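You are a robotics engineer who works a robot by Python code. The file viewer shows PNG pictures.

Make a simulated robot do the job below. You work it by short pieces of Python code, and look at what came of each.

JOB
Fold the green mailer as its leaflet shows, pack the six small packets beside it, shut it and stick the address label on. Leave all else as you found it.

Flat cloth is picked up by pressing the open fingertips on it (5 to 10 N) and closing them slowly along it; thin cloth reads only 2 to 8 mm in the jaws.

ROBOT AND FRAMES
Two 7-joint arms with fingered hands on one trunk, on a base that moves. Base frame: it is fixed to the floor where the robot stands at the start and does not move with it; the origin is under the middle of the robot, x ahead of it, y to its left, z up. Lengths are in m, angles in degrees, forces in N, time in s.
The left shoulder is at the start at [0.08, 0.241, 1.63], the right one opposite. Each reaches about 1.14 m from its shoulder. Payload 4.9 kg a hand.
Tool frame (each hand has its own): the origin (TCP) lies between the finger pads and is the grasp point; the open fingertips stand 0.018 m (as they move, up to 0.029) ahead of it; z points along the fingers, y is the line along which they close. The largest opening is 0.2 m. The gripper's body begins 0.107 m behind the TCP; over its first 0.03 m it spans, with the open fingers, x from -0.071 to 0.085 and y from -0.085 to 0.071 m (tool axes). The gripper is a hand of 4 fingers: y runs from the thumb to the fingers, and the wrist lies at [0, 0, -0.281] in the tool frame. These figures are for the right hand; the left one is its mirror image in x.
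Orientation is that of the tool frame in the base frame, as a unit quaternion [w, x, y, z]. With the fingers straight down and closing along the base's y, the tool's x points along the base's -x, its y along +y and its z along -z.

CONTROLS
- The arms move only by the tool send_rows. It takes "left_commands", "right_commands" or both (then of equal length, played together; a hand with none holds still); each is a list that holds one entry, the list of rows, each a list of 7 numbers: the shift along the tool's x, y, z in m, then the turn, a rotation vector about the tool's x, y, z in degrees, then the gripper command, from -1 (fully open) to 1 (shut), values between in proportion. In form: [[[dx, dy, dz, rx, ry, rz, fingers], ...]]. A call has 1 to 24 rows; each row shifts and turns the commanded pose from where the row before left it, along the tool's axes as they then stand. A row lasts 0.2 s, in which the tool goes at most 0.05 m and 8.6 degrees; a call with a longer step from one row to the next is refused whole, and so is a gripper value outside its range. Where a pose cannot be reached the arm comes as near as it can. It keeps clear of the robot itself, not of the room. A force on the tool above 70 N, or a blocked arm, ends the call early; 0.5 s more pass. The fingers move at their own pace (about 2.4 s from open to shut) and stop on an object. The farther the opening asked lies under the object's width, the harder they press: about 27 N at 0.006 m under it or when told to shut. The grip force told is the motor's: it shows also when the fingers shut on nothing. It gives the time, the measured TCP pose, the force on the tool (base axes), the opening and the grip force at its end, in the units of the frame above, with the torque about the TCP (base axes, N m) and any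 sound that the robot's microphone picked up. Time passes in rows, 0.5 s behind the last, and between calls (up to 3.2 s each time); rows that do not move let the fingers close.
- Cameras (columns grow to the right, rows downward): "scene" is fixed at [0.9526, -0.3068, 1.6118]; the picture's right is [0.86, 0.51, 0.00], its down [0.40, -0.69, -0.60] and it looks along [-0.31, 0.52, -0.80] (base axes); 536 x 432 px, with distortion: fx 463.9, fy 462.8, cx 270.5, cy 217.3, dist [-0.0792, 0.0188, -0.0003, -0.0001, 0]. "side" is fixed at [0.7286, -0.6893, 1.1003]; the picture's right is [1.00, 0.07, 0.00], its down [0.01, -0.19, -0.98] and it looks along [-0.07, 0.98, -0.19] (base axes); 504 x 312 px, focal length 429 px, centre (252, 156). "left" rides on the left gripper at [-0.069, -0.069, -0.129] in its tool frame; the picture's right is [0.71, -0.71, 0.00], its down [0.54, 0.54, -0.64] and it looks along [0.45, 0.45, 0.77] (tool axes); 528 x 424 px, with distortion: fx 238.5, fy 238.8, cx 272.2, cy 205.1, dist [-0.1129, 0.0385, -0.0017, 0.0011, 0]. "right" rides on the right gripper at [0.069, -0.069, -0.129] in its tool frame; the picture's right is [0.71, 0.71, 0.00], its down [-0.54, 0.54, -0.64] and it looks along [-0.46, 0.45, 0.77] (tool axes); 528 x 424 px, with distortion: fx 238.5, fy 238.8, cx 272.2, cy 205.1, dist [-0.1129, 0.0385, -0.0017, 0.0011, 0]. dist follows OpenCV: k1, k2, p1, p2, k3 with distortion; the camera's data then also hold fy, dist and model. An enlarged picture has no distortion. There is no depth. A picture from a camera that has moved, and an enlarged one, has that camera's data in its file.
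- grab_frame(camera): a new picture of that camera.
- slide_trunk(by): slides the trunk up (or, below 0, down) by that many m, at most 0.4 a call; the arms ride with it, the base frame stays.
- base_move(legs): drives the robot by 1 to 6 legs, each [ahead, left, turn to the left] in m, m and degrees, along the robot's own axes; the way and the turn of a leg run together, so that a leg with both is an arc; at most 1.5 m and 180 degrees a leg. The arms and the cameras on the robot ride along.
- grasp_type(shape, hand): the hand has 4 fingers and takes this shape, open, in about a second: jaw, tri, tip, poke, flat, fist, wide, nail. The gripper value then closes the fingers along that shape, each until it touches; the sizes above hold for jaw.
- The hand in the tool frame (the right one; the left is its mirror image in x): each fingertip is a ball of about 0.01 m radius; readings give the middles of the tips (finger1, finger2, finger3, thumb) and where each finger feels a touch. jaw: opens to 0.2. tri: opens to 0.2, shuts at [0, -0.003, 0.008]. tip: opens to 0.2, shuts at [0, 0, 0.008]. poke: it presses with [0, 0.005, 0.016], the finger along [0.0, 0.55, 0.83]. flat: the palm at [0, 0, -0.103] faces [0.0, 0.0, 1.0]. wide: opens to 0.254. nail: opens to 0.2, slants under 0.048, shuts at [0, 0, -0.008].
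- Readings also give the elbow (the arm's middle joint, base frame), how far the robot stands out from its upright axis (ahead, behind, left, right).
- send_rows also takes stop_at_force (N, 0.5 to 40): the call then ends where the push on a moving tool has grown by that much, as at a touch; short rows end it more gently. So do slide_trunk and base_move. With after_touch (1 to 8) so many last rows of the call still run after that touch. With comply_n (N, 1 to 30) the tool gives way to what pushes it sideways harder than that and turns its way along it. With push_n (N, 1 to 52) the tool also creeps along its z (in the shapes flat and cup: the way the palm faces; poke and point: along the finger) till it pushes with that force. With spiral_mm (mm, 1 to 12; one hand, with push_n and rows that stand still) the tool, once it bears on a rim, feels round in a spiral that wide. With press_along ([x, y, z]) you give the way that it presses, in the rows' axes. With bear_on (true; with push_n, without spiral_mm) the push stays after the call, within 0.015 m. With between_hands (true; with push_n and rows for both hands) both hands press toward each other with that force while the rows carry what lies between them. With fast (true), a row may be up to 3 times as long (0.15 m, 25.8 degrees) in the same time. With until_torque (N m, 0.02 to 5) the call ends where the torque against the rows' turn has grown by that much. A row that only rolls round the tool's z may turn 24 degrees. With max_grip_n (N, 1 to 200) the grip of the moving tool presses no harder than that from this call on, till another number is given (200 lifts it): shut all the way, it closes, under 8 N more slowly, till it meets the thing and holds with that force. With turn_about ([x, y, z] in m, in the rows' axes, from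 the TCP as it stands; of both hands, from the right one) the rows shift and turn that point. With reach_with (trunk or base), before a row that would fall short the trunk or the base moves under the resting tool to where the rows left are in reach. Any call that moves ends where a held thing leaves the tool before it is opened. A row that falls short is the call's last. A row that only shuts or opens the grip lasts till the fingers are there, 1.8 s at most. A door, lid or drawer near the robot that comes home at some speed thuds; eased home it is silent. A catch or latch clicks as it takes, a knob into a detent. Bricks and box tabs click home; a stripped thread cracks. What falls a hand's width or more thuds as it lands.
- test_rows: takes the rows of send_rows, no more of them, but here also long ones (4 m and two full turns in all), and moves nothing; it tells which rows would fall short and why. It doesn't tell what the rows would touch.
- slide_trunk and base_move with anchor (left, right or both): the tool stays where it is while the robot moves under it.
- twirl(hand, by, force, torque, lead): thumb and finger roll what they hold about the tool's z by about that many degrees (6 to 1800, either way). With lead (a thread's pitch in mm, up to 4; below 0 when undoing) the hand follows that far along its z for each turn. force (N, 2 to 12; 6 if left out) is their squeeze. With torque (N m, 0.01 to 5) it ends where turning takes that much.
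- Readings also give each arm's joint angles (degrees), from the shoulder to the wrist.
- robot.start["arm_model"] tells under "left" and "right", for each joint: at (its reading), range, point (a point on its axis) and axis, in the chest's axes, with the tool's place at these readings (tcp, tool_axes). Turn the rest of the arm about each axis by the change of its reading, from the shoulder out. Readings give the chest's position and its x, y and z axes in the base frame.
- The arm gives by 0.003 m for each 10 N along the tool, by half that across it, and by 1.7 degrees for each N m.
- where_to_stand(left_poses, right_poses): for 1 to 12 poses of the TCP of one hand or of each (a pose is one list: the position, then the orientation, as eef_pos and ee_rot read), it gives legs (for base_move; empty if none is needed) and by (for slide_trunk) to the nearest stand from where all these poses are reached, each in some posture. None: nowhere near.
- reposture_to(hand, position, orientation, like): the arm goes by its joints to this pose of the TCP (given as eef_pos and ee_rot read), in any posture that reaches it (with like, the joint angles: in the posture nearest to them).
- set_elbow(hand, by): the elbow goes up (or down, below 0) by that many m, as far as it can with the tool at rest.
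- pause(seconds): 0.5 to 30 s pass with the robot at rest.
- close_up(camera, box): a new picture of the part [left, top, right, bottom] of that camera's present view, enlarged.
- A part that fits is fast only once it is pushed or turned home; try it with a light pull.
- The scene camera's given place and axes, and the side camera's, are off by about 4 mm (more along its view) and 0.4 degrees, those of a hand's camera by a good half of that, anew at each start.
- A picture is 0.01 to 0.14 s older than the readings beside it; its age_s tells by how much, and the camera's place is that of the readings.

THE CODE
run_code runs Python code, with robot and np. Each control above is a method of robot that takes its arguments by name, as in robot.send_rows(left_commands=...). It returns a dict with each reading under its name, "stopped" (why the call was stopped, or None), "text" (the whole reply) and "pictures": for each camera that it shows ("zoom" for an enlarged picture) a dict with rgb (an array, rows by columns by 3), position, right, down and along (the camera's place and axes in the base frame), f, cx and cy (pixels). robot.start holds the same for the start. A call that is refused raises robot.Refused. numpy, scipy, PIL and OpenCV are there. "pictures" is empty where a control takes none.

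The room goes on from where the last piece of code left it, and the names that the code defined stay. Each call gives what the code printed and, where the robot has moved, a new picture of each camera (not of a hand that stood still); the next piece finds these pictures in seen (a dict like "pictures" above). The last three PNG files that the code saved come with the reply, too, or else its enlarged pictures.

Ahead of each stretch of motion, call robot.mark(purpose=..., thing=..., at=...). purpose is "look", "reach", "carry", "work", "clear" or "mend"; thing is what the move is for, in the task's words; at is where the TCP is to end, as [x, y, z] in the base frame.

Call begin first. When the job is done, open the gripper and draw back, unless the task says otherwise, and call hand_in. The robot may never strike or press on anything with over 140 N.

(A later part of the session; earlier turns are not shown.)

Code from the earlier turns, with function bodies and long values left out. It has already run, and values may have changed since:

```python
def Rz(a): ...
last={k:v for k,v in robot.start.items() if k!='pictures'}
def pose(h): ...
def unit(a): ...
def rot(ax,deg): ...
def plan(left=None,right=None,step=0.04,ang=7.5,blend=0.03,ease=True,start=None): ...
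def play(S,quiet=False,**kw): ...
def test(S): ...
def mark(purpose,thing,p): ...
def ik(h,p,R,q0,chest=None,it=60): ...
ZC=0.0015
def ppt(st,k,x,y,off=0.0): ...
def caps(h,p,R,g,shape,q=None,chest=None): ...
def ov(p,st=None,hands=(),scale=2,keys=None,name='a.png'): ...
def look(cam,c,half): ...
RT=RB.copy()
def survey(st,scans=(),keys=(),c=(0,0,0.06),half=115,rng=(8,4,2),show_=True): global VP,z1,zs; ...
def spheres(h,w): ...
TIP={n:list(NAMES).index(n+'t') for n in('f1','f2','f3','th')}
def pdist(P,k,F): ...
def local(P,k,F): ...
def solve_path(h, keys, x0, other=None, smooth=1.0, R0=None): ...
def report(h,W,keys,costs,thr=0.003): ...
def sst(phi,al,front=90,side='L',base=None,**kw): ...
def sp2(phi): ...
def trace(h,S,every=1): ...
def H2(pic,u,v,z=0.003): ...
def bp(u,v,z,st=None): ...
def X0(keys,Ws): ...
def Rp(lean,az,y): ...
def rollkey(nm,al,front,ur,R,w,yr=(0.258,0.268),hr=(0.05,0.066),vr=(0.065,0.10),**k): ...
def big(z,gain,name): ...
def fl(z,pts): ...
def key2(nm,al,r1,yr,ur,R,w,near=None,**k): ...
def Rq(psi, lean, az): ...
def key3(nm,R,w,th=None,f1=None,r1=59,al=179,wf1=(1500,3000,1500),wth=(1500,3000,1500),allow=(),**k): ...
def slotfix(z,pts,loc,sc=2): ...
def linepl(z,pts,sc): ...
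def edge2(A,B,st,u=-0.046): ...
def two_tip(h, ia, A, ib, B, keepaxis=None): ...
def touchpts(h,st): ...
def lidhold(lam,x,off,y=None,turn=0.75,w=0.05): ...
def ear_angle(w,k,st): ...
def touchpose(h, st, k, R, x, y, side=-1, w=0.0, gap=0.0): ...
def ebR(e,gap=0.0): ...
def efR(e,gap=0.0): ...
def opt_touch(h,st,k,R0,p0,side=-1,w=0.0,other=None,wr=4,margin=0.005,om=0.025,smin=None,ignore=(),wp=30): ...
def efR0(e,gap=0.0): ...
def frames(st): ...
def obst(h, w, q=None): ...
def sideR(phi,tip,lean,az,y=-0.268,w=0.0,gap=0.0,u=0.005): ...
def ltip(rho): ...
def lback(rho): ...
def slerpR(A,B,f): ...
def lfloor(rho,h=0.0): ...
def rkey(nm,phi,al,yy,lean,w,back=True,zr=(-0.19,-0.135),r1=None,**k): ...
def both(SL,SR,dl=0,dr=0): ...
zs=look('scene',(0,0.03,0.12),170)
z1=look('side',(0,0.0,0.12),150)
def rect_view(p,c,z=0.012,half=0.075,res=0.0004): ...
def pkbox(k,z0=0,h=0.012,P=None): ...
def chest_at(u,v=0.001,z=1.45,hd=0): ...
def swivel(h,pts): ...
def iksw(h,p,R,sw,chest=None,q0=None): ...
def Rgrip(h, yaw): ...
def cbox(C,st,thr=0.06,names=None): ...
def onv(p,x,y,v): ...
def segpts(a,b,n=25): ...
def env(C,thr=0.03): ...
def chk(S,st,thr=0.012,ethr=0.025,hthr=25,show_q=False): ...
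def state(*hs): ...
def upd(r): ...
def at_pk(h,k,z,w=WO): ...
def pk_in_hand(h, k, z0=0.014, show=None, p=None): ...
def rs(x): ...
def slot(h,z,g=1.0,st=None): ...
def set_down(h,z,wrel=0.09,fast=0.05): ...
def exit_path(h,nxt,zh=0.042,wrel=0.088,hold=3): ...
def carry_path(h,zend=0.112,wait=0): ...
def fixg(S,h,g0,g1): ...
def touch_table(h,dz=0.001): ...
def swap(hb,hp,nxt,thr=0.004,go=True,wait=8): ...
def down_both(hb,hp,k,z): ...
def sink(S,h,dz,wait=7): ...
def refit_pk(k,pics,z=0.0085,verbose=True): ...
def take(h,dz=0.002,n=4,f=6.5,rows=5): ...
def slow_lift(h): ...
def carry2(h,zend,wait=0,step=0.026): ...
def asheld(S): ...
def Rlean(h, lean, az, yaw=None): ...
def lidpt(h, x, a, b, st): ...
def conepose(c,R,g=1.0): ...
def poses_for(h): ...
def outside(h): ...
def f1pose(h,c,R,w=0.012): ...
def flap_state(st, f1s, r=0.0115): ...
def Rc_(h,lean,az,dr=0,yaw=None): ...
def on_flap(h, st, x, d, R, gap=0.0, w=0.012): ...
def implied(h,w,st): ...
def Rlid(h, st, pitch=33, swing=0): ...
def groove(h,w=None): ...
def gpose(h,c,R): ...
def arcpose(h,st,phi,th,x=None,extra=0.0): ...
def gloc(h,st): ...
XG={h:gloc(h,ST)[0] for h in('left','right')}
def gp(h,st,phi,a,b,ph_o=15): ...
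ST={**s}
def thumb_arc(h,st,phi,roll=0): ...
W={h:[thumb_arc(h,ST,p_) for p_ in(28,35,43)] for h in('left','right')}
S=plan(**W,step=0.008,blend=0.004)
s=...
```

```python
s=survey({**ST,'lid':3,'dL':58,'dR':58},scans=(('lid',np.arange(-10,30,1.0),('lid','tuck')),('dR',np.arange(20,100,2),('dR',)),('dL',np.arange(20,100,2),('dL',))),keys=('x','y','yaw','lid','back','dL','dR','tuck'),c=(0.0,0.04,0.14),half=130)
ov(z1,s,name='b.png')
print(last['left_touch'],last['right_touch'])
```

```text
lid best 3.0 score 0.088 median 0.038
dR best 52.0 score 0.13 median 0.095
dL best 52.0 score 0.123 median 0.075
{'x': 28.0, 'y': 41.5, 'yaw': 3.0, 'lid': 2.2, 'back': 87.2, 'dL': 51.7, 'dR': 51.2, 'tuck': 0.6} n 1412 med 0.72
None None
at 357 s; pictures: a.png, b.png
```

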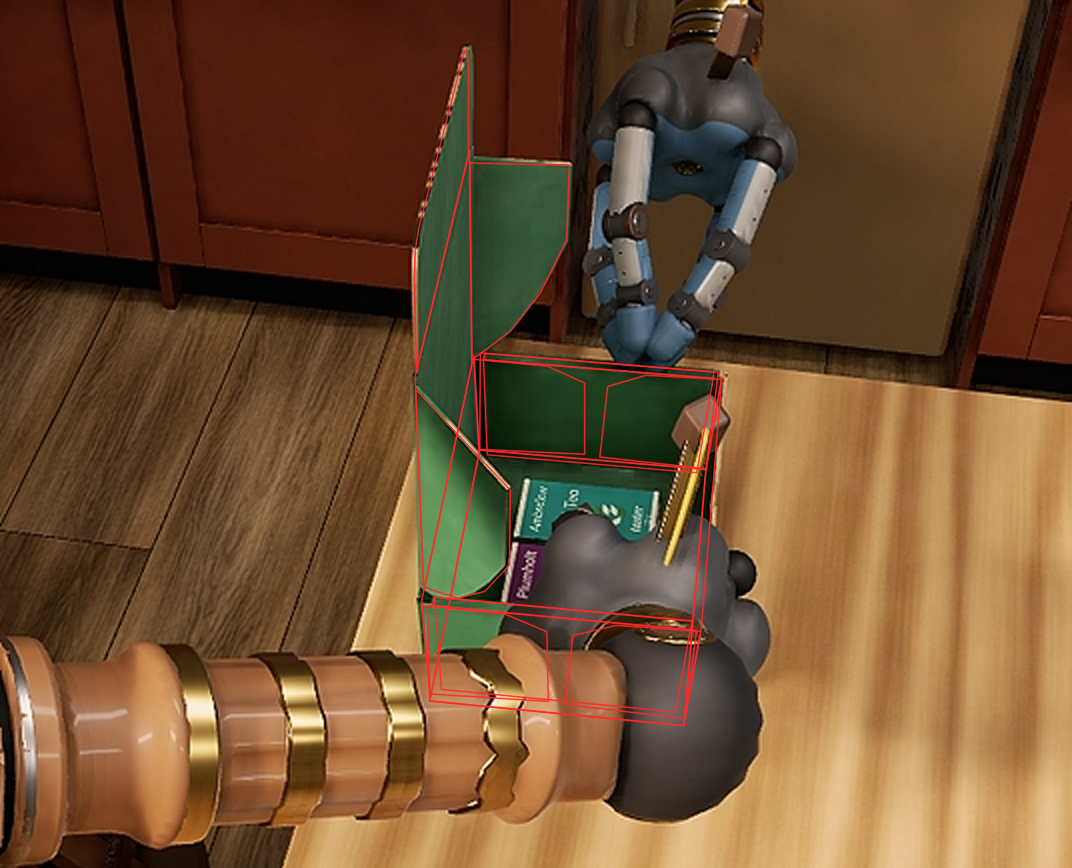

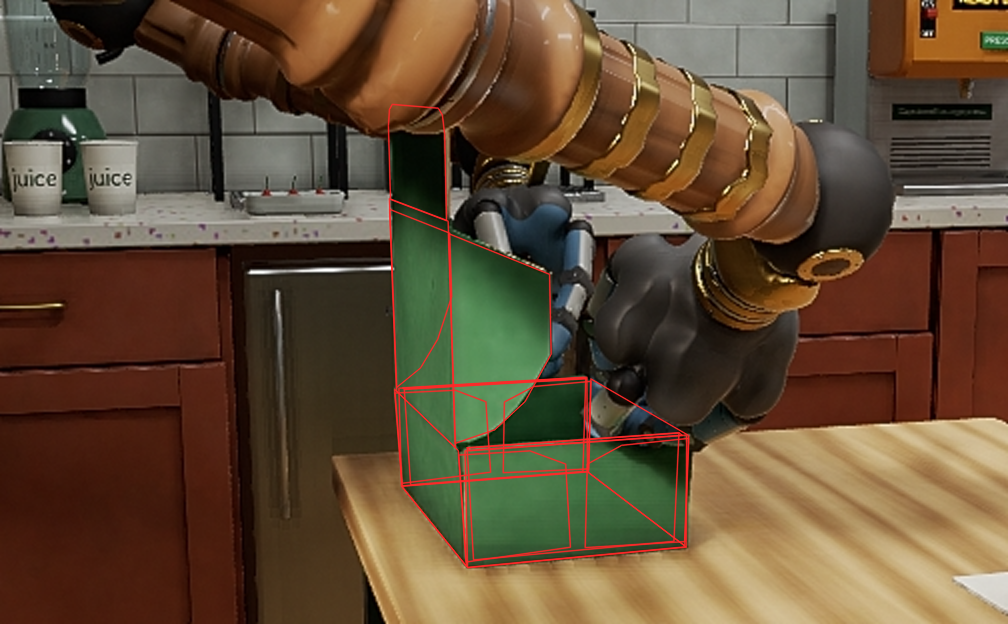

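```python
ST={**s};ST['y']-=0.0004
def vgrip(h,st,a1=0.005,b1=0.04,x1=0.105,w=0.068,pitch=30,swing=-31):
    R=Rlid(h,st,pitch,swing);return f1pose(h,lidpt(h,x1,a1,b1,st),R,w)
for nm,st in(('up',{**ST,'dL':96,'dR':96,'tuck':58}),('a55',{**ST,'dL':96,'dR':96,'tuck':58,'lid':38}),('a35',{**ST,'dL':96,'dR':96,'tuck':58,'lid':58})):
    for h in('left','right'):
        w=vgrip(h,st,a1=0.009);q,e=ik(h,w[0],w[1],last[h+'_joint angles'],None,200);cb=cbox(caps(h,*w,'jaw',q),st,0.012)
        P,_,_=spheres(h,0.068);T=local(P[[TIP[f] for f in('f1','f2','f3','th')]]@w[1].T+w[0],'lid',frames(st))
        print(nm,h,round(e,3),q.round().astype(int).tolist(),{k:cb[k] for k in sorted(cb,key=cb.get)[:7]},np.round(np.c_[-0.156-T[:,0],abs(T[:,1])-0.106,T[:,2]-ZC]*1000).astype(int).tolist() if h=='left' else '')
VT=-0.03
def low_groove(h): T=np.array(last[h+'_fingertips']);return (T[1]+T[2])/2
def tuckpose(phi,th,rho,gap=0.0,pitch=58,st=None):
    st={**(st or ST),'lid':phi,'tuck':th};ax=Rz(np.radians(st['yaw']))[:,1];R=rot(ax,rho)@Rlid('right',{**st,'lid':2},pitch)
    E=ppt(st,'tuck',-0.376,VT);b=-R[:,2];b=unit(b-ax*(b@ax))
    return (E+b*(0.009+gap)-R@low_groove('right'),R,1.0)
q=last['right_joint angles']
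for a in((2.2,0.6,0,0.02),(2.2,0.6,0,0),(13,5,8,0),(12,30,18,0),(8,60,30,0),(5,90,42,0),(3,113,50,0)):
    w=tuckpose(*a);q,e=ik('right',w[0],w[1],q,None,300);st={**ST,'lid':a[0],'tuck':a[1]};cb=cbox(caps('right',*w,'jaw',q),st,0.012)
    print(a,w[0].round(3),round(e,3),q.round().astype(int).tolist(),{k:cb[k] for k in sorted(cb,key=cb.get)[:7]})
```

```text
up left 0.0 [93, 57, -130, 125, 57, -24, 115] {'f1d:dL': 1, 'thd:lid': 2, 'tht:lid': 2, 'f1t:dL': 2} [[105, 9, 40], [51, 36, 24], [51, 4, -29], [105, -23, -13]]
up right 0.0 [84, 64, -128, 121, 75, -18, 102] {'f1d:dR': 1, 'thd:lid': 2, 'tht:lid': 2, 'f1t:dR': 2} 
a55 left 0.0 [64, 75, -122, 110, 107, -28, 119] {'f1d:dL': 1, 'thd:lid': 2, 'tht:lid': 2, 'f1t:dL': 2} [[105, 9, 40], [51, 36, 24], [51, 4, -29], [105, -23, -13]]
a55 right 0.0 [63, 72, -118, 105, 111, -37, 110] {'f1d:dR': 1, 'thd:lid': 2, 'tht:lid': 2, 'f1t:dR': 2} 
a35 left 0.0 [57, 72, -117, 94, 124, -47, 117] {'f1d:dL': 1, 'thd:lid': 2, 'tht:lid': 2, 'f1t:dL': 2} [[105, 9, 40], [51, 36, 24], [51, 4, -29], [105, -23, -13]]
a35 right 0.0 [53, 70, -114, 89, 125, -54, 113] {'f1d:dR': 1, 'thd:lid': 2, 'tht:lid': 2, 'f1t:dR': 2} 
(2.2, 0.6, 0, 0.02) [-0.054  0.009  0.342] 0.0 [51, 94, -102, 127, 96, -47, 113] {}
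(2.2, 0.6, 0, 0) [-0.054  0.009  0.322] 0.0 [50, 92, -104, 126, 94, -46, 113] {'f2d:tuck': 1, 'f2t:tuck': 1, 'f3d:tuck': 1, 'f3t:tuck': 2, 'f1t:tuck': 8, 'tht:tuck': 8, 'f1d:tuck': 9}
(13, 5, 8, 0) [-0.004  0.011  0.317] 0.0 [46, 90, -102, 113, 108, -54, 102] {'f2d:tuck': 1, 'f2t:tuck': 1, 'f3d:tuck': 1, 'f3t:tuck': 2, 'f1t:tuck': 8, 'tht:tuck': 8, 'f1d:tuck': 9}
(12, 30, 18, 0) [0.023 0.013 0.303] 0.0 [41, 86, -102, 100, 118, -63, 96] {'f2d:tuck': 1, 'f2t:tuck': 1, 'f3d:tuck': 1, 'f3t:tuck': 2, 'f1t:tuck': 8, 'tht:tuck': 8, 'f1d:tuck': 9}
(8, 60, 30, 0) [0.037 0.013 0.277] 0.0 [35, 82, -102, 86, 127, -73, 92] {'f2d:tuck': 1, 'f2t:tuck': 1, 'f3d:tuck': 1, 'f3t:tuck': 2, 'f1t:tuck': 8, 'tht:tuck': 8, 'f1d:tuck': 9}
(5, 90, 42, 0) [0.039 0.013 0.243] 0.0 [29, 78, -104, 72, 133, -82, 89] {'f2d:tuck': 1, 'f2t:tuck': 1, 'f3d:tuck': 1, 'f3t:tuck': 2, 'f1t:tuck': 8, 'tht:tuck': 8, 'f1d:tuck': 9}
(3, 113, 50, 0) [0.03  0.013 0.216] 0.0 [26, 74, -105, 64, 136, -88, 88] {'f2d:tuck': 1, 'f2t:tuck': 1, 'f3d:tuck': 1, 'f3t:tuck': 2, 'f1t:tuck': 8, 'tht:tuck': 8, 'f1d:tuck': 9}
at 357 s; pictures: none, as the robot has not moved
```

```python
H=tuckpose(2.2,0.6,0,0.014);p,R=pose('right')
SR=plan(right=[(np.array([0.062,-0.085,0.19]),slerpR(R,H[1],0.35),1.0),(np.array([0.015,-0.03,0.335]),slerpR(R,H[1],0.9),1.0),H],step=0.035,blend=0.025)
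V=vgrip('left',ST,a1=0.068);V1=vgrip('left',ST,a1=0.112,b1=0.075);p,R=pose('left')
SL=plan(left=[(p+[0.0,0.06,0.025],slerpR(R,V[1],0.25),V[2]),(V1[0],slerpR(R,V[1],0.8),V[2]),V],step=0.025,blend=0.012,start={'left':(p,R,V[2])})
SL['left']=[SL['left'][0]]+[(a,b,(1.0 if i<1 else c)) for i,(a,b,c) in enumerate(SL['left'][1:])]
S=both(SL,SR);print(len(SL['left']),len(SR['right']));chk(S,ST,thr=0.012);r=test(S)
```

```text
11 12
0 ('left', {'f2d:sL': 0, 'f2t:sL': 0, 'f3d:sL': 1, 'f3t:sL': 1}) ('right', {'f2d:sR': 1, 'f2d:rR': 1, 'f2t:sR': 4, 'f2t:rR': 4})
1 ('left', {'f2d:sL': 11, 'f2d:rL': 11})
2 ('left', {'thp:dL': 5, 'thm:dL': 5})
3 ('left', {'thm:dL': 10, 'thd:dL': 11})
4 ('left', {'thm:dL': 3, 'thd:dL': 4})
5 ('left', {'thd:dL': 5, 'tht:dL': 7, 'thm:dL': 10})
10 ('right', {'f3d:tuck': 12})
11 ('left', 'q', [93, 65, -131, 124, 76, -17, 100], 'sw', 86) ('right', 'q', [50, 94, -103, 127, 96, -47, 113], 'sw', 100)
every row is in reach
left fingertips at the last pose, as now bent (base frame): [[0.439, 0.628, 0.943], [0.434, 0.633, 0.931], [0.425, 0.622, 0.93], [0.431, 0.621, 0.942]]
right fingertips at the last pose, as now bent (base frame): [[0.501, 0.451, 1.11], [0.508, 0.441, 1.103], [0.495, 0.436, 1.102], [0.492, 0.446, 1.111]]
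at 357 s; pictures: scene, side
```

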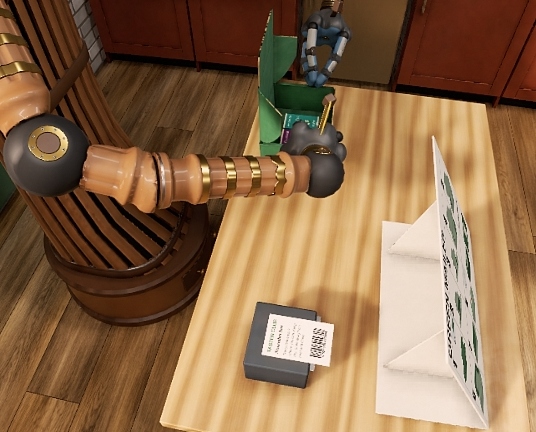

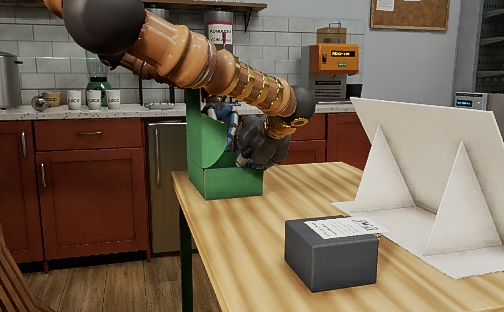

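```python
V1=vgrip('left',ST,a1=0.126,b1=0.072);p,R=pose('left')
SL=plan(left=[(p+[0.004,0.08,0.025],slerpR(R,V[1],0.25),V[2]),(V1[0],slerpR(R,V[1],0.8),V[2]),V],step=0.027,blend=0.012,start={'left':(p,R,V[2])})
SL['left']=[SL['left'][0]]+[(a,b,(1.0 if i<1 else c)) for i,(a,b,c) in enumerate(SL['left'][1:])]
S=both(SL,SR);chk(S,ST,thr=0.010)
mark('reach',"mailer lid's tuck flap",H[0])
r=play(S);state()
s=survey(ST,keys=('x','y','yaw','lid','back','dL','dR','tuck'),c=(-0.02,0.04,0.2),half=130,show_=False)
E=ppt(s,'tuck',-0.376,VT);p,R=pose('right');print('edge',E.round(4),'groove',(p+R@low_groove('right')).round(4))
z=look('side',E,28);ov(z,s,name='a.png');z=look('scene',E,40);ov(z,s,name='b.png');z=look('right',E,70);ov(z,s,name='c.png')
```

```text
0 ('left', {'f2d:sL': 0, 'f2t:sL': 0, 'f3d:sL': 1, 'f3t:sL': 1}) ('right', {'f2d:sR': 1, 'f2d:rR': 1, 'f2t:sR': 4, 'f2t:rR': 4})
2 ('left', {'thm:dL': 9})
11 ('left', 'q', [94, 65, -131, 124, 76, -18, 100], 'sw', 86) ('right', 'q', [50, 94, -103, 127, 96, -47, 113], 'sw', 100)
t 360.5 stopped: None | left joints allow a turn about the tool's z of: [360.0, -80.0] | right joints allow a turn about the tool's z of: [90.0, -280.0]
left [-0.0615  0.2151  0.1615] w 0.0671 F [-1.2, 0.5, 0.1] gf 0.0 q [94.2, 64.9, -131.1, 124.0, 76.3, -17.2, 98.8] sw 86 None
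right [-0.0558  0.0107  0.3334] w 0.0 F [-0.6, 0.3, -0.9] gf 17.3 q [50.8, 93.9, -103.2, 127.8, 95.1, -46.5, 113.7] sw 100 None
{'x': 29.4, 'y': 41.9, 'yaw': 2.6, 'lid': 5.3, 'back': 85.2, 'dL': 50.0, 'dR': 55.8, 'tuck': -0.5} n 1781 med 0.75
edge [-0.0517  0.0082  0.3002] groove [-0.0552  0.0089  0.3211]
at 361 s; pictures: scene, right, left, side, a.png, b.png, c.png
```

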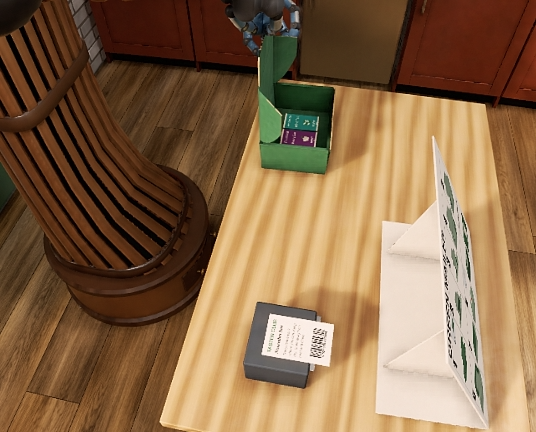

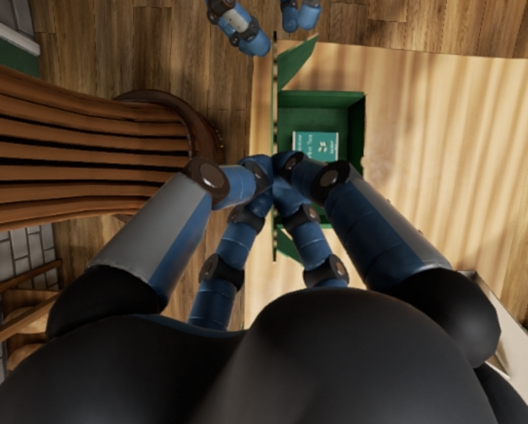

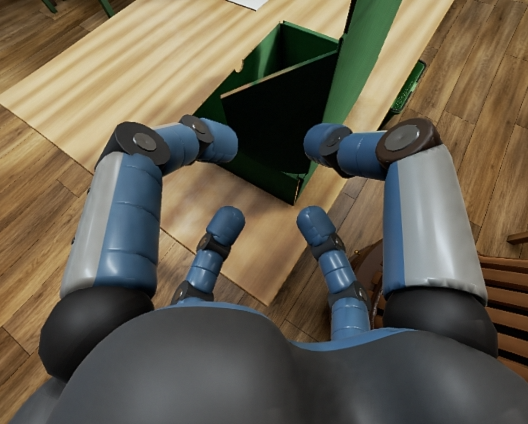

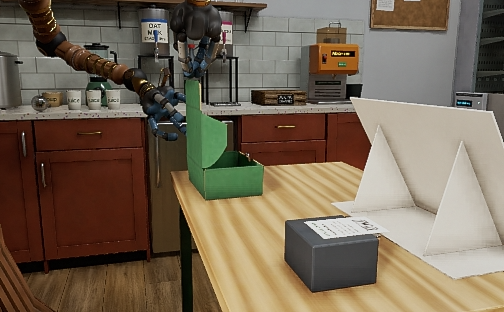

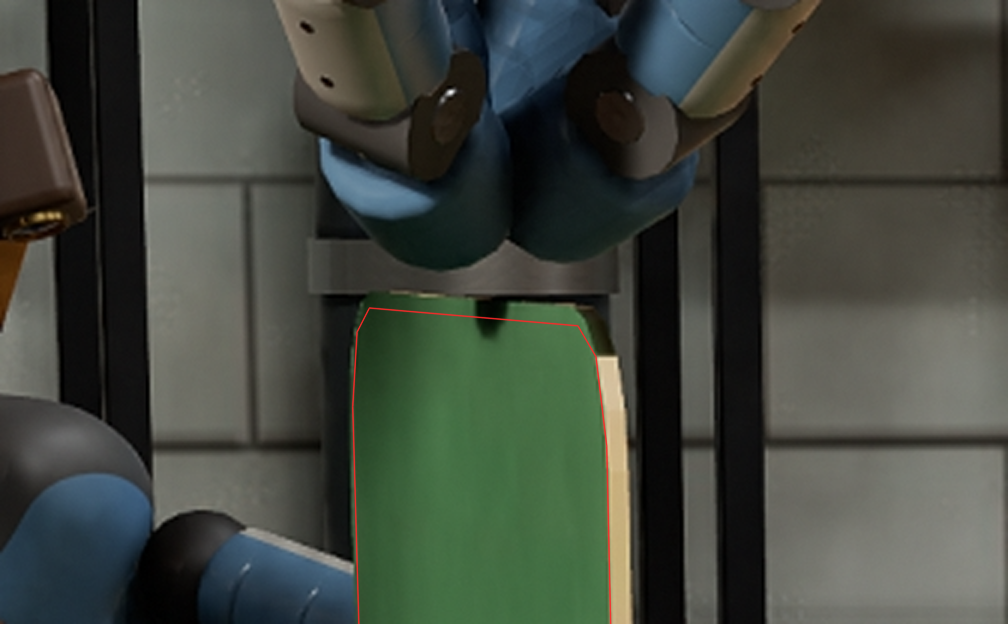

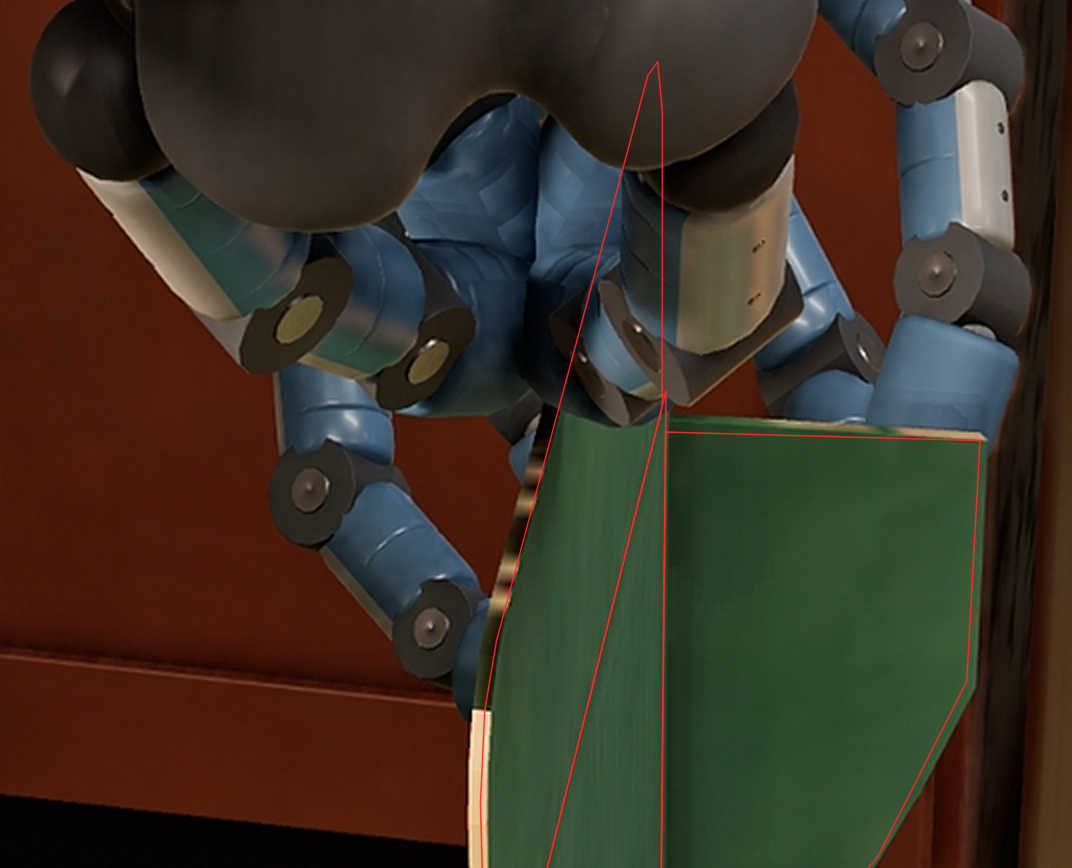

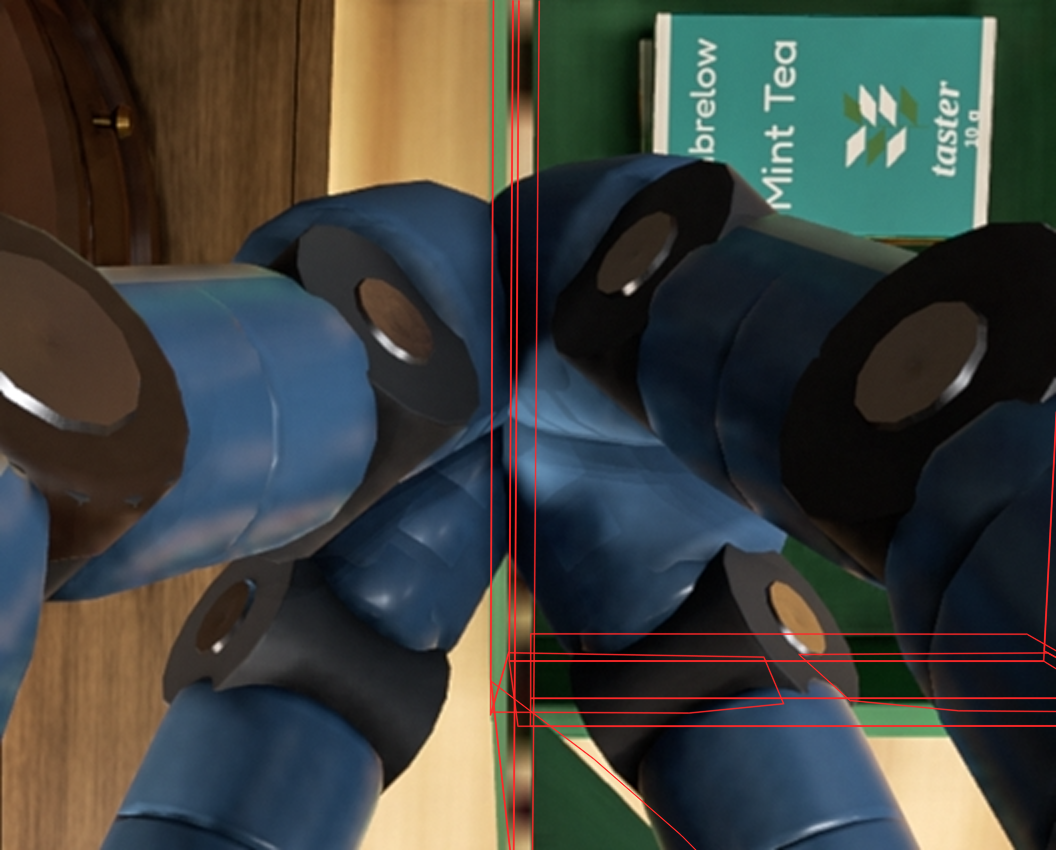

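```python
def tuckpose(phi,th,rho,gap=0.0,pitch=58,st=None):
    st={**(st or ST),'lid':phi,'tuck':th};ax=Rz(np.radians(st['yaw']))[:,1];R=rot(ax,rho)@Rlid('right',{**st,'lid':2},pitch)
    E=ppt(st,'tuck',-0.378,VT);b=-R[:,2];b=unit(b-ax*(b@ax))
    return (E+b*(0.009+gap)-R@low_groove('right'),R,1.0)
mark('work',"mailer lid's tuck flap (crease it)",tuckpose(3,112,50)[0])
r=play(plan(right=[tuckpose(2.4,0.6,0,-0.0025)],step=0.006,ease=False),stop_at_force=1.5);state('right');print(RT.T@np.array(last['right_force']))
z=look('side',E,28);big(z,1,'a.png')
```

```text
t 362.0 stopped: stopped in row 3 (right hand): the force on the tool changed by as much as was asked; the commanded pose now lies on the row's line, as far along as the tool got | right joints allow a turn about the tool's z of: [100.0, -280.0] | stopped in row 3 (right hand): the force on the tool changed by as much as was asked; the commanded pose now lies on the row's line, as far along as the tool got
right [-0.0517  0.0073  0.3221] w 0.0 F [-0.6, 0.1, 2.5] gf 17.9 q [50.6, 93.8, -104.4, 127.0, 95.0, -45.6, 112.8] sw 101 None
[-0.5328  0.2935  2.5   ]
at 362 s; pictures: scene, right, side, a.png
```

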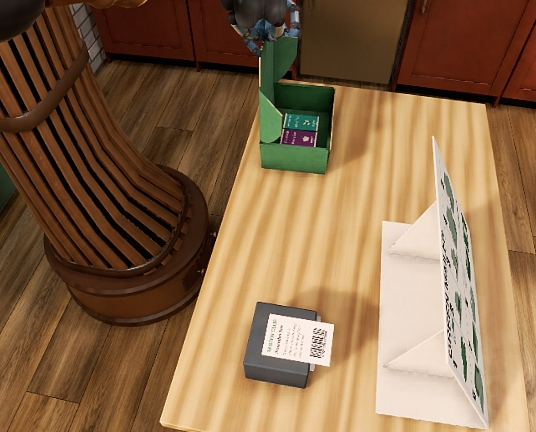

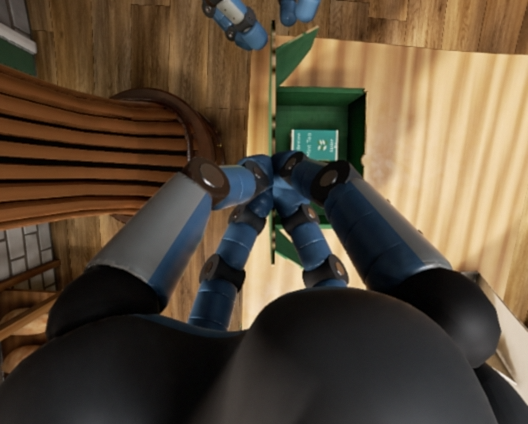

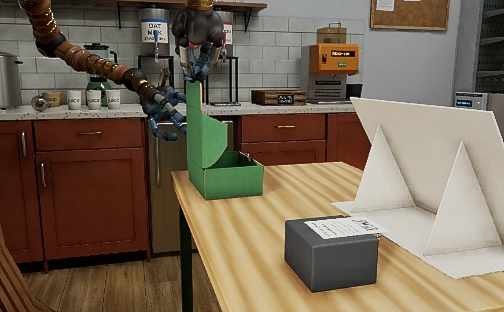

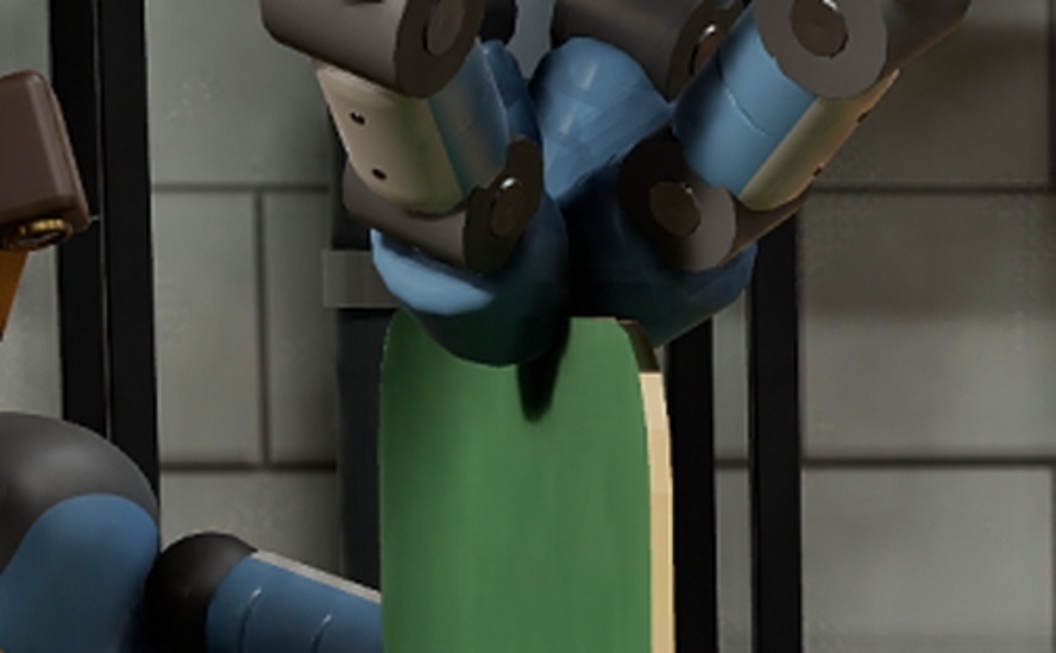

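```python
gp_=-0.002
S=plan(right=[tuckpose(8,2,4,gp_),tuckpose(14,6,8,gp_),tuckpose(14,18,13,gp_),tuckpose(12,35,20,gp_)],step=0.012,ang=5,blend=0.004);print(len(S['right']))
r=play(S);state('right');print(RT.T@np.array(last['right_force']))
s=survey({**ST,'lid':12,'tuck':35},scans=(('lid',np.arange(-5,40,1.0),('lid','dL','dR')),('tuck',np.arange(-50,70,2),('tuck',))),keys=('x','y','yaw','lid','tuck'),c=(0.0,0.04,0.18),half=130,show_=False)
ov(z1,s,name='a.png')
```

```text
10
t 364.3 stopped: None | right joints allow a turn about the tool's z of: [100.0, -270.0]
right [0.0304 0.0125 0.3055] w 0.0 F [5.6, -1.1, 16.2] gf 18.0 q [40.4, 85.5, -100.6, 98.1, 119.6, -65.5, 95.3] sw 94 None
[ 4.9173 -2.8966 16.2   ]
lid best 18.0 score 0.103 median 0.059
tuck best 14.0 score 0.129 median 0.051
{'x': 27.2, 'y': 44.6, 'yaw': 2.8, 'lid': 18.5, 'tuck': 15.7} n 1523 med 0.93
at 364 s; pictures: scene, right, side, a.png
```

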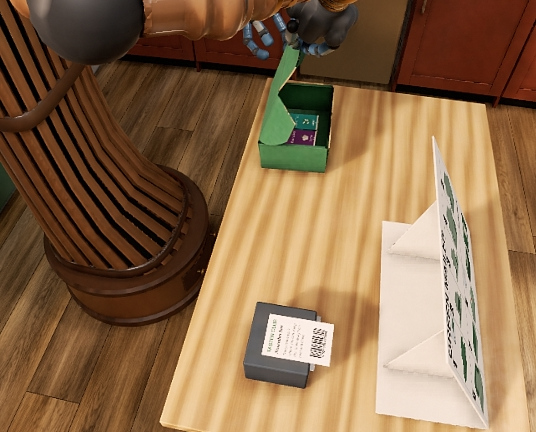

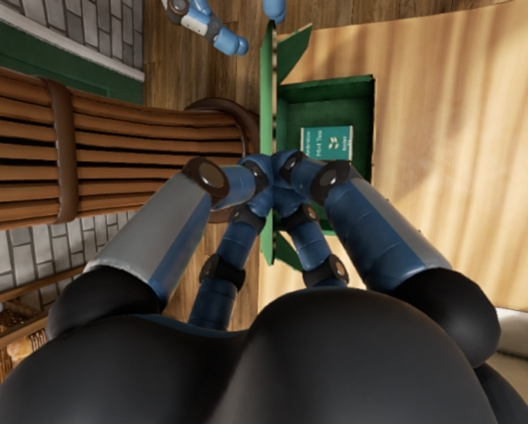

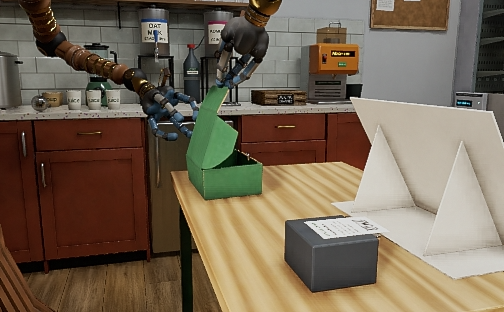

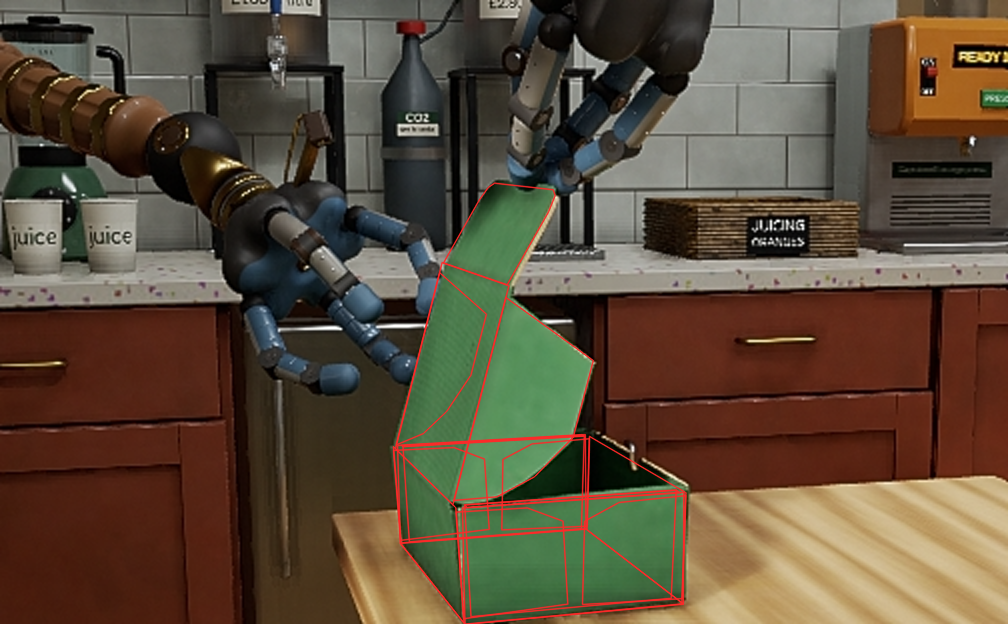

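```python
S=plan(right=[tuckpose(7,50,26,gp_),tuckpose(3,70,34,gp_),tuckpose(1,90,42,gp_),tuckpose(0,113,50,gp_)],step=0.011,ang=5,blend=0.004,start={'right':tuckpose(12,35,20,gp_)});print(len(S['right']))
r=play(S);state();print(RT.T@np.array(last['right_force']))
s=survey({**s,'lid':0,'tuck':110},scans=(('lid',np.arange(-20,30,1.0),('lid','dL','dR')),('tuck',np.arange(20,140,2),('tuck',))),keys=('x','y','yaw','lid','tuck'),c=(0.0,0.04,0.16),half=130,show_=False)
ov(z1,s,name='a.png');ov(zs,s,name='b.png')
```

```text
10
t 366.5 stopped: None | right_touch: [-, [-0.0016, 0.0079, 0.0158], -, -] | right joints allow a turn about the tool's z of: [90.0, -270.0]
left [-0.0615  0.2153  0.163 ] w 0.0671 F [-0.2, 0.3, 0.9] gf 0.1 q [94.4, 65.1, -130.9, 124.4, 76.1, -17.5, 99.2] sw 86 None
right [0.022  0.0135 0.219 ] w 0.0 F [1.8, 0.8, 2.7] gf 18.4 q [27.7, 74.4, -104.5, 67.7, 135.9, -87.6, 89.2] sw 94 [None, [-0.0016, 0.0079, 0.0158], None, None]
[1.9635 0.1571 2.7   ]
lid best 1.0 score 0.072 median 0.042
tuck best 118.0 score 0.119 median 0.064
{'x': 19.3, 'y': 43.6, 'yaw': 1.3, 'lid': 3.8, 'tuck': 117.0} n 1501 med 0.75
at 366 s; pictures: scene, right, side, a.png, b.png
```

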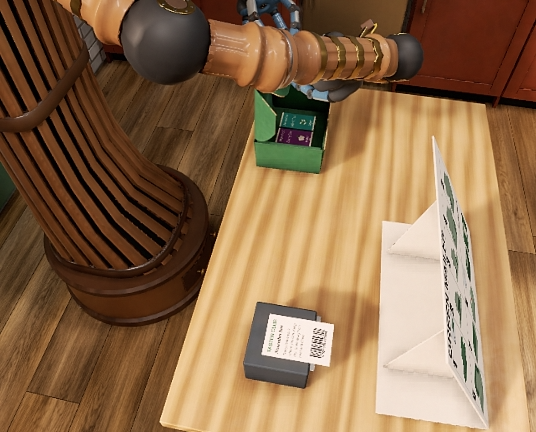

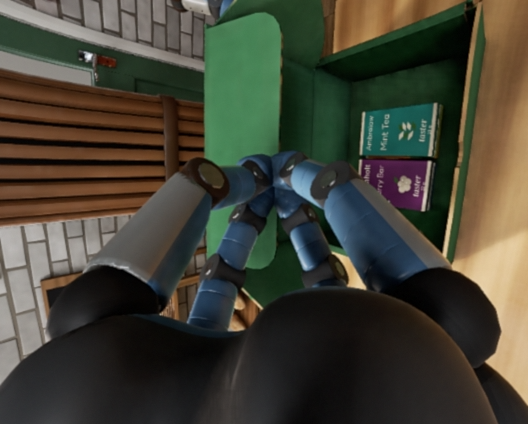

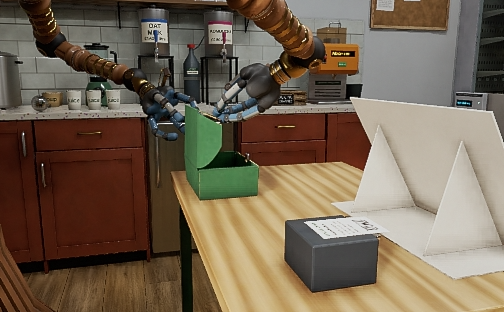

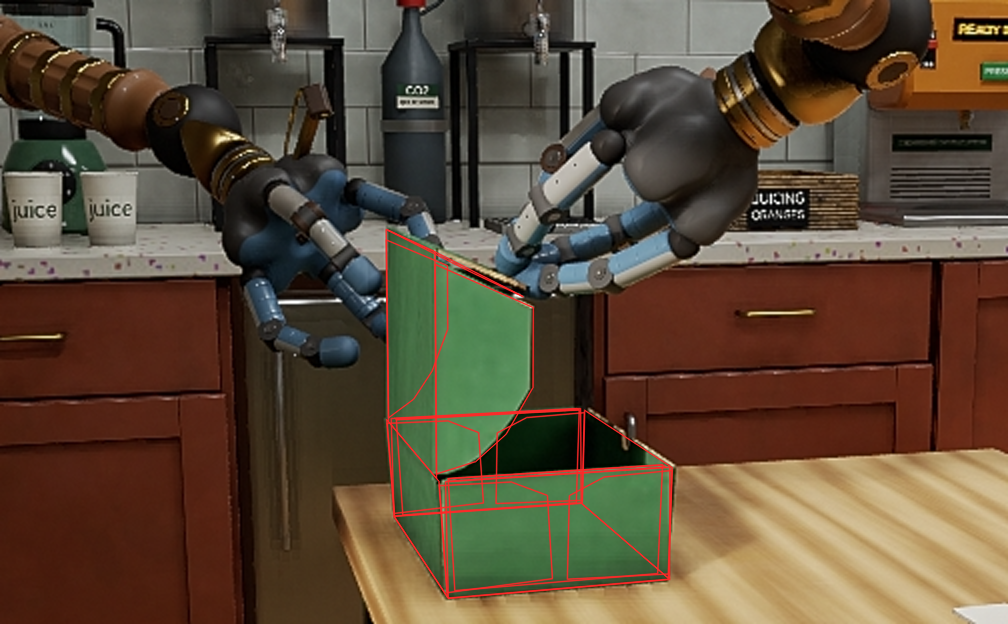

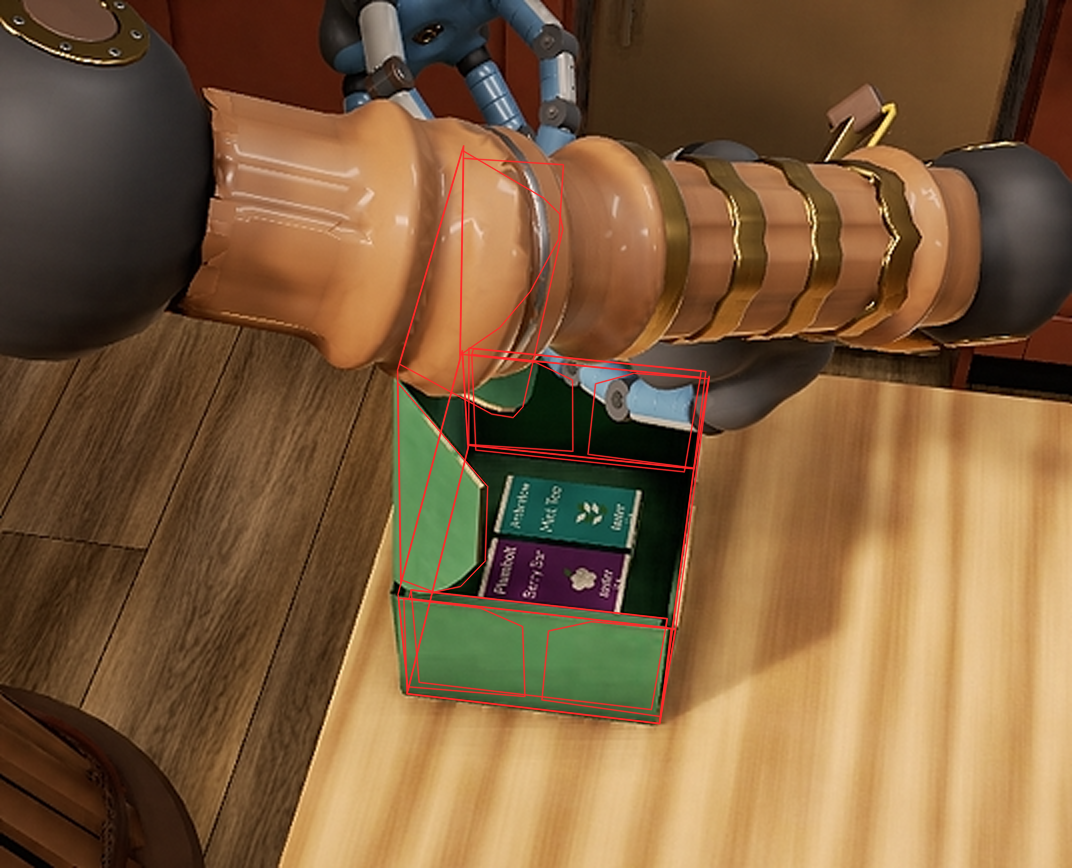

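```python
ST={**s};ST['y']-=0.001;ST.update(lid=2.5,dL=51.5,dR=51.5)
SP={**ST,'tuck':61}
p,R=pose('right');V=vgrip('right',SP,a1=0.068);V1=vgrip('right',SP,a1=0.13,b1=0.075)
a1_=tuckpose(3,92,46,gp_,st=ST)
SR=plan(right=[a1_,(a1_[0]+[0.03,-0.01,0.016],slerpR(a1_[1],V[1],0.08),1.0),(np.array([0.06,-0.13,0.235]),slerpR(a1_[1],V[1],0.5),V[2]),(V1[0],slerpR(a1_[1],V[1],0.88),V[2]),V],step=0.03,blend=0.01)
SR['right']=[(a,b,(1.0 if c>0.9 else V[2])) for a,b,c in SR['right']]
print(len(SR['right']));chk(SR,SP,thr=0.010);r=test(SR)
for w in SR['right']:print(w[0].round(3),round(w[2],2),end='')
```

```text
15
0 ('right', {'f3p:tuck': 0, 'f3m:tuck': 2})
1 ('right', {'f3m:tuck': -2, 'f3p:tuck': 1, 'f3d:tuck': 5, 'thm:tuck': 10})
3 ('right', {'f3m:tuck': -3, 'f3d:tuck': -3, 'f3t:tuck': 6})
14 ('right', 'q', [92, 65, -128, 121, 90, -21, 86], 'sw', 86)
every row is in reach
right fingertips at the last pose, as now bent (base frame): [[0.556, 0.311, 0.942], [0.557, 0.304, 0.929], [0.544, 0.307, 0.929], [0.545, 0.311, 0.942]]
[0.022 0.014 0.219] 1.0[0.024 0.014 0.234] 1.0[0.045 0.007 0.252] 1.0[ 0.056 -0.016  0.254] 0.32[ 0.057 -0.045  0.249] 0.32[ 0.058 -0.074  0.244] 0.32[ 0.059 -0.103  0.24 ] 0.32[ 0.057 -0.131  0.233] 0.32[ 0.04  -0.147  0.216] 0.32[ 0.021 -0.163  0.2  ] 0.32[ 0.003 -0.179  0.183] 0.32[-0.016 -0.194  0.166] 0.32[-0.034 -0.174  0.163] 0.32[-0.049 -0.149  0.163] 0.32[-0.056 -0.136  0.162] 0.32
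at 366 s; pictures: scene, side
```

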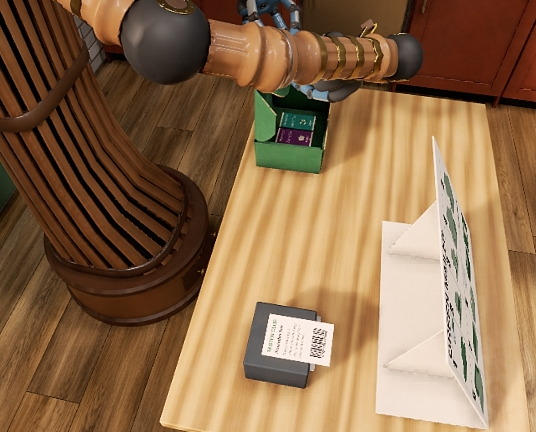

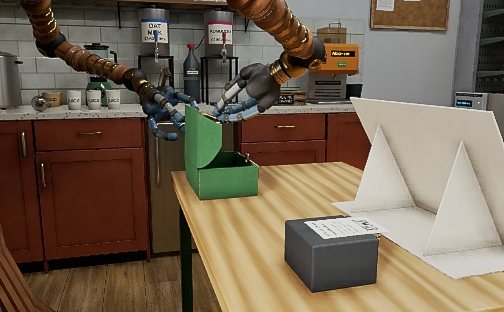

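```python
SR['right']=[(a,b,(1.0 if i<5 else V[2])) for i,(a,b,c) in enumerate(SR['right'])]
mark('reach',"mailer lid's right dust flap",V[0])
r=play(SR);state();print(last['right_fingertips'])
s=survey(SP,scans=(('tuck',np.arange(30,100,2),('tuck',)),),keys=('x','y','yaw','lid','dL','dR','tuck'),c=(0.0,0.04,0.14),half=130)
ov(VP[2],s,name='b.png');ov(VP[3],s,name='c.png')
```

```text
t 369.8 stopped: None | right_touch: [-, -, [-0.0629, -0.0101, -0.0071], -] | right joints allow a turn about the tool's z of: [150.0, -250.0]
left [-0.0607  0.2152  0.1621] w 0.0671 F [0.7, 0.2, 0.2] gf 0.1 q [94.2, 65.1, -130.7, 124.2, 76.3, -17.5, 99.2] sw 86 None
right [-0.0577 -0.1379  0.1613] w 0.0677 F [0.5, -0.5, -0.3] gf 0.0 q [92.5, 65.2, -128.1, 121.5, 91.3, -21.1, 84.2] sw 86 [None, None, [-0.0629, -0.0101, -0.0071], None]
[[0.0428, -0.0005, 0.0086], [0.0002, 0.0428, 0.008], [-0.0443, 0.0005, 0.0079], [0.0005, -0.0442, 0.0083]]
tuck best 46.0 score 0.046 median 0.029
{'x': 25.2, 'y': 41.8, 'yaw': 0.7, 'lid': -1.3, 'dL': 70.9, 'dR': 61.6, 'tuck': 53.0} n 305 med 0.92
at 370 s; pictures: scene, right, side, a.png, b.png, c.png
```

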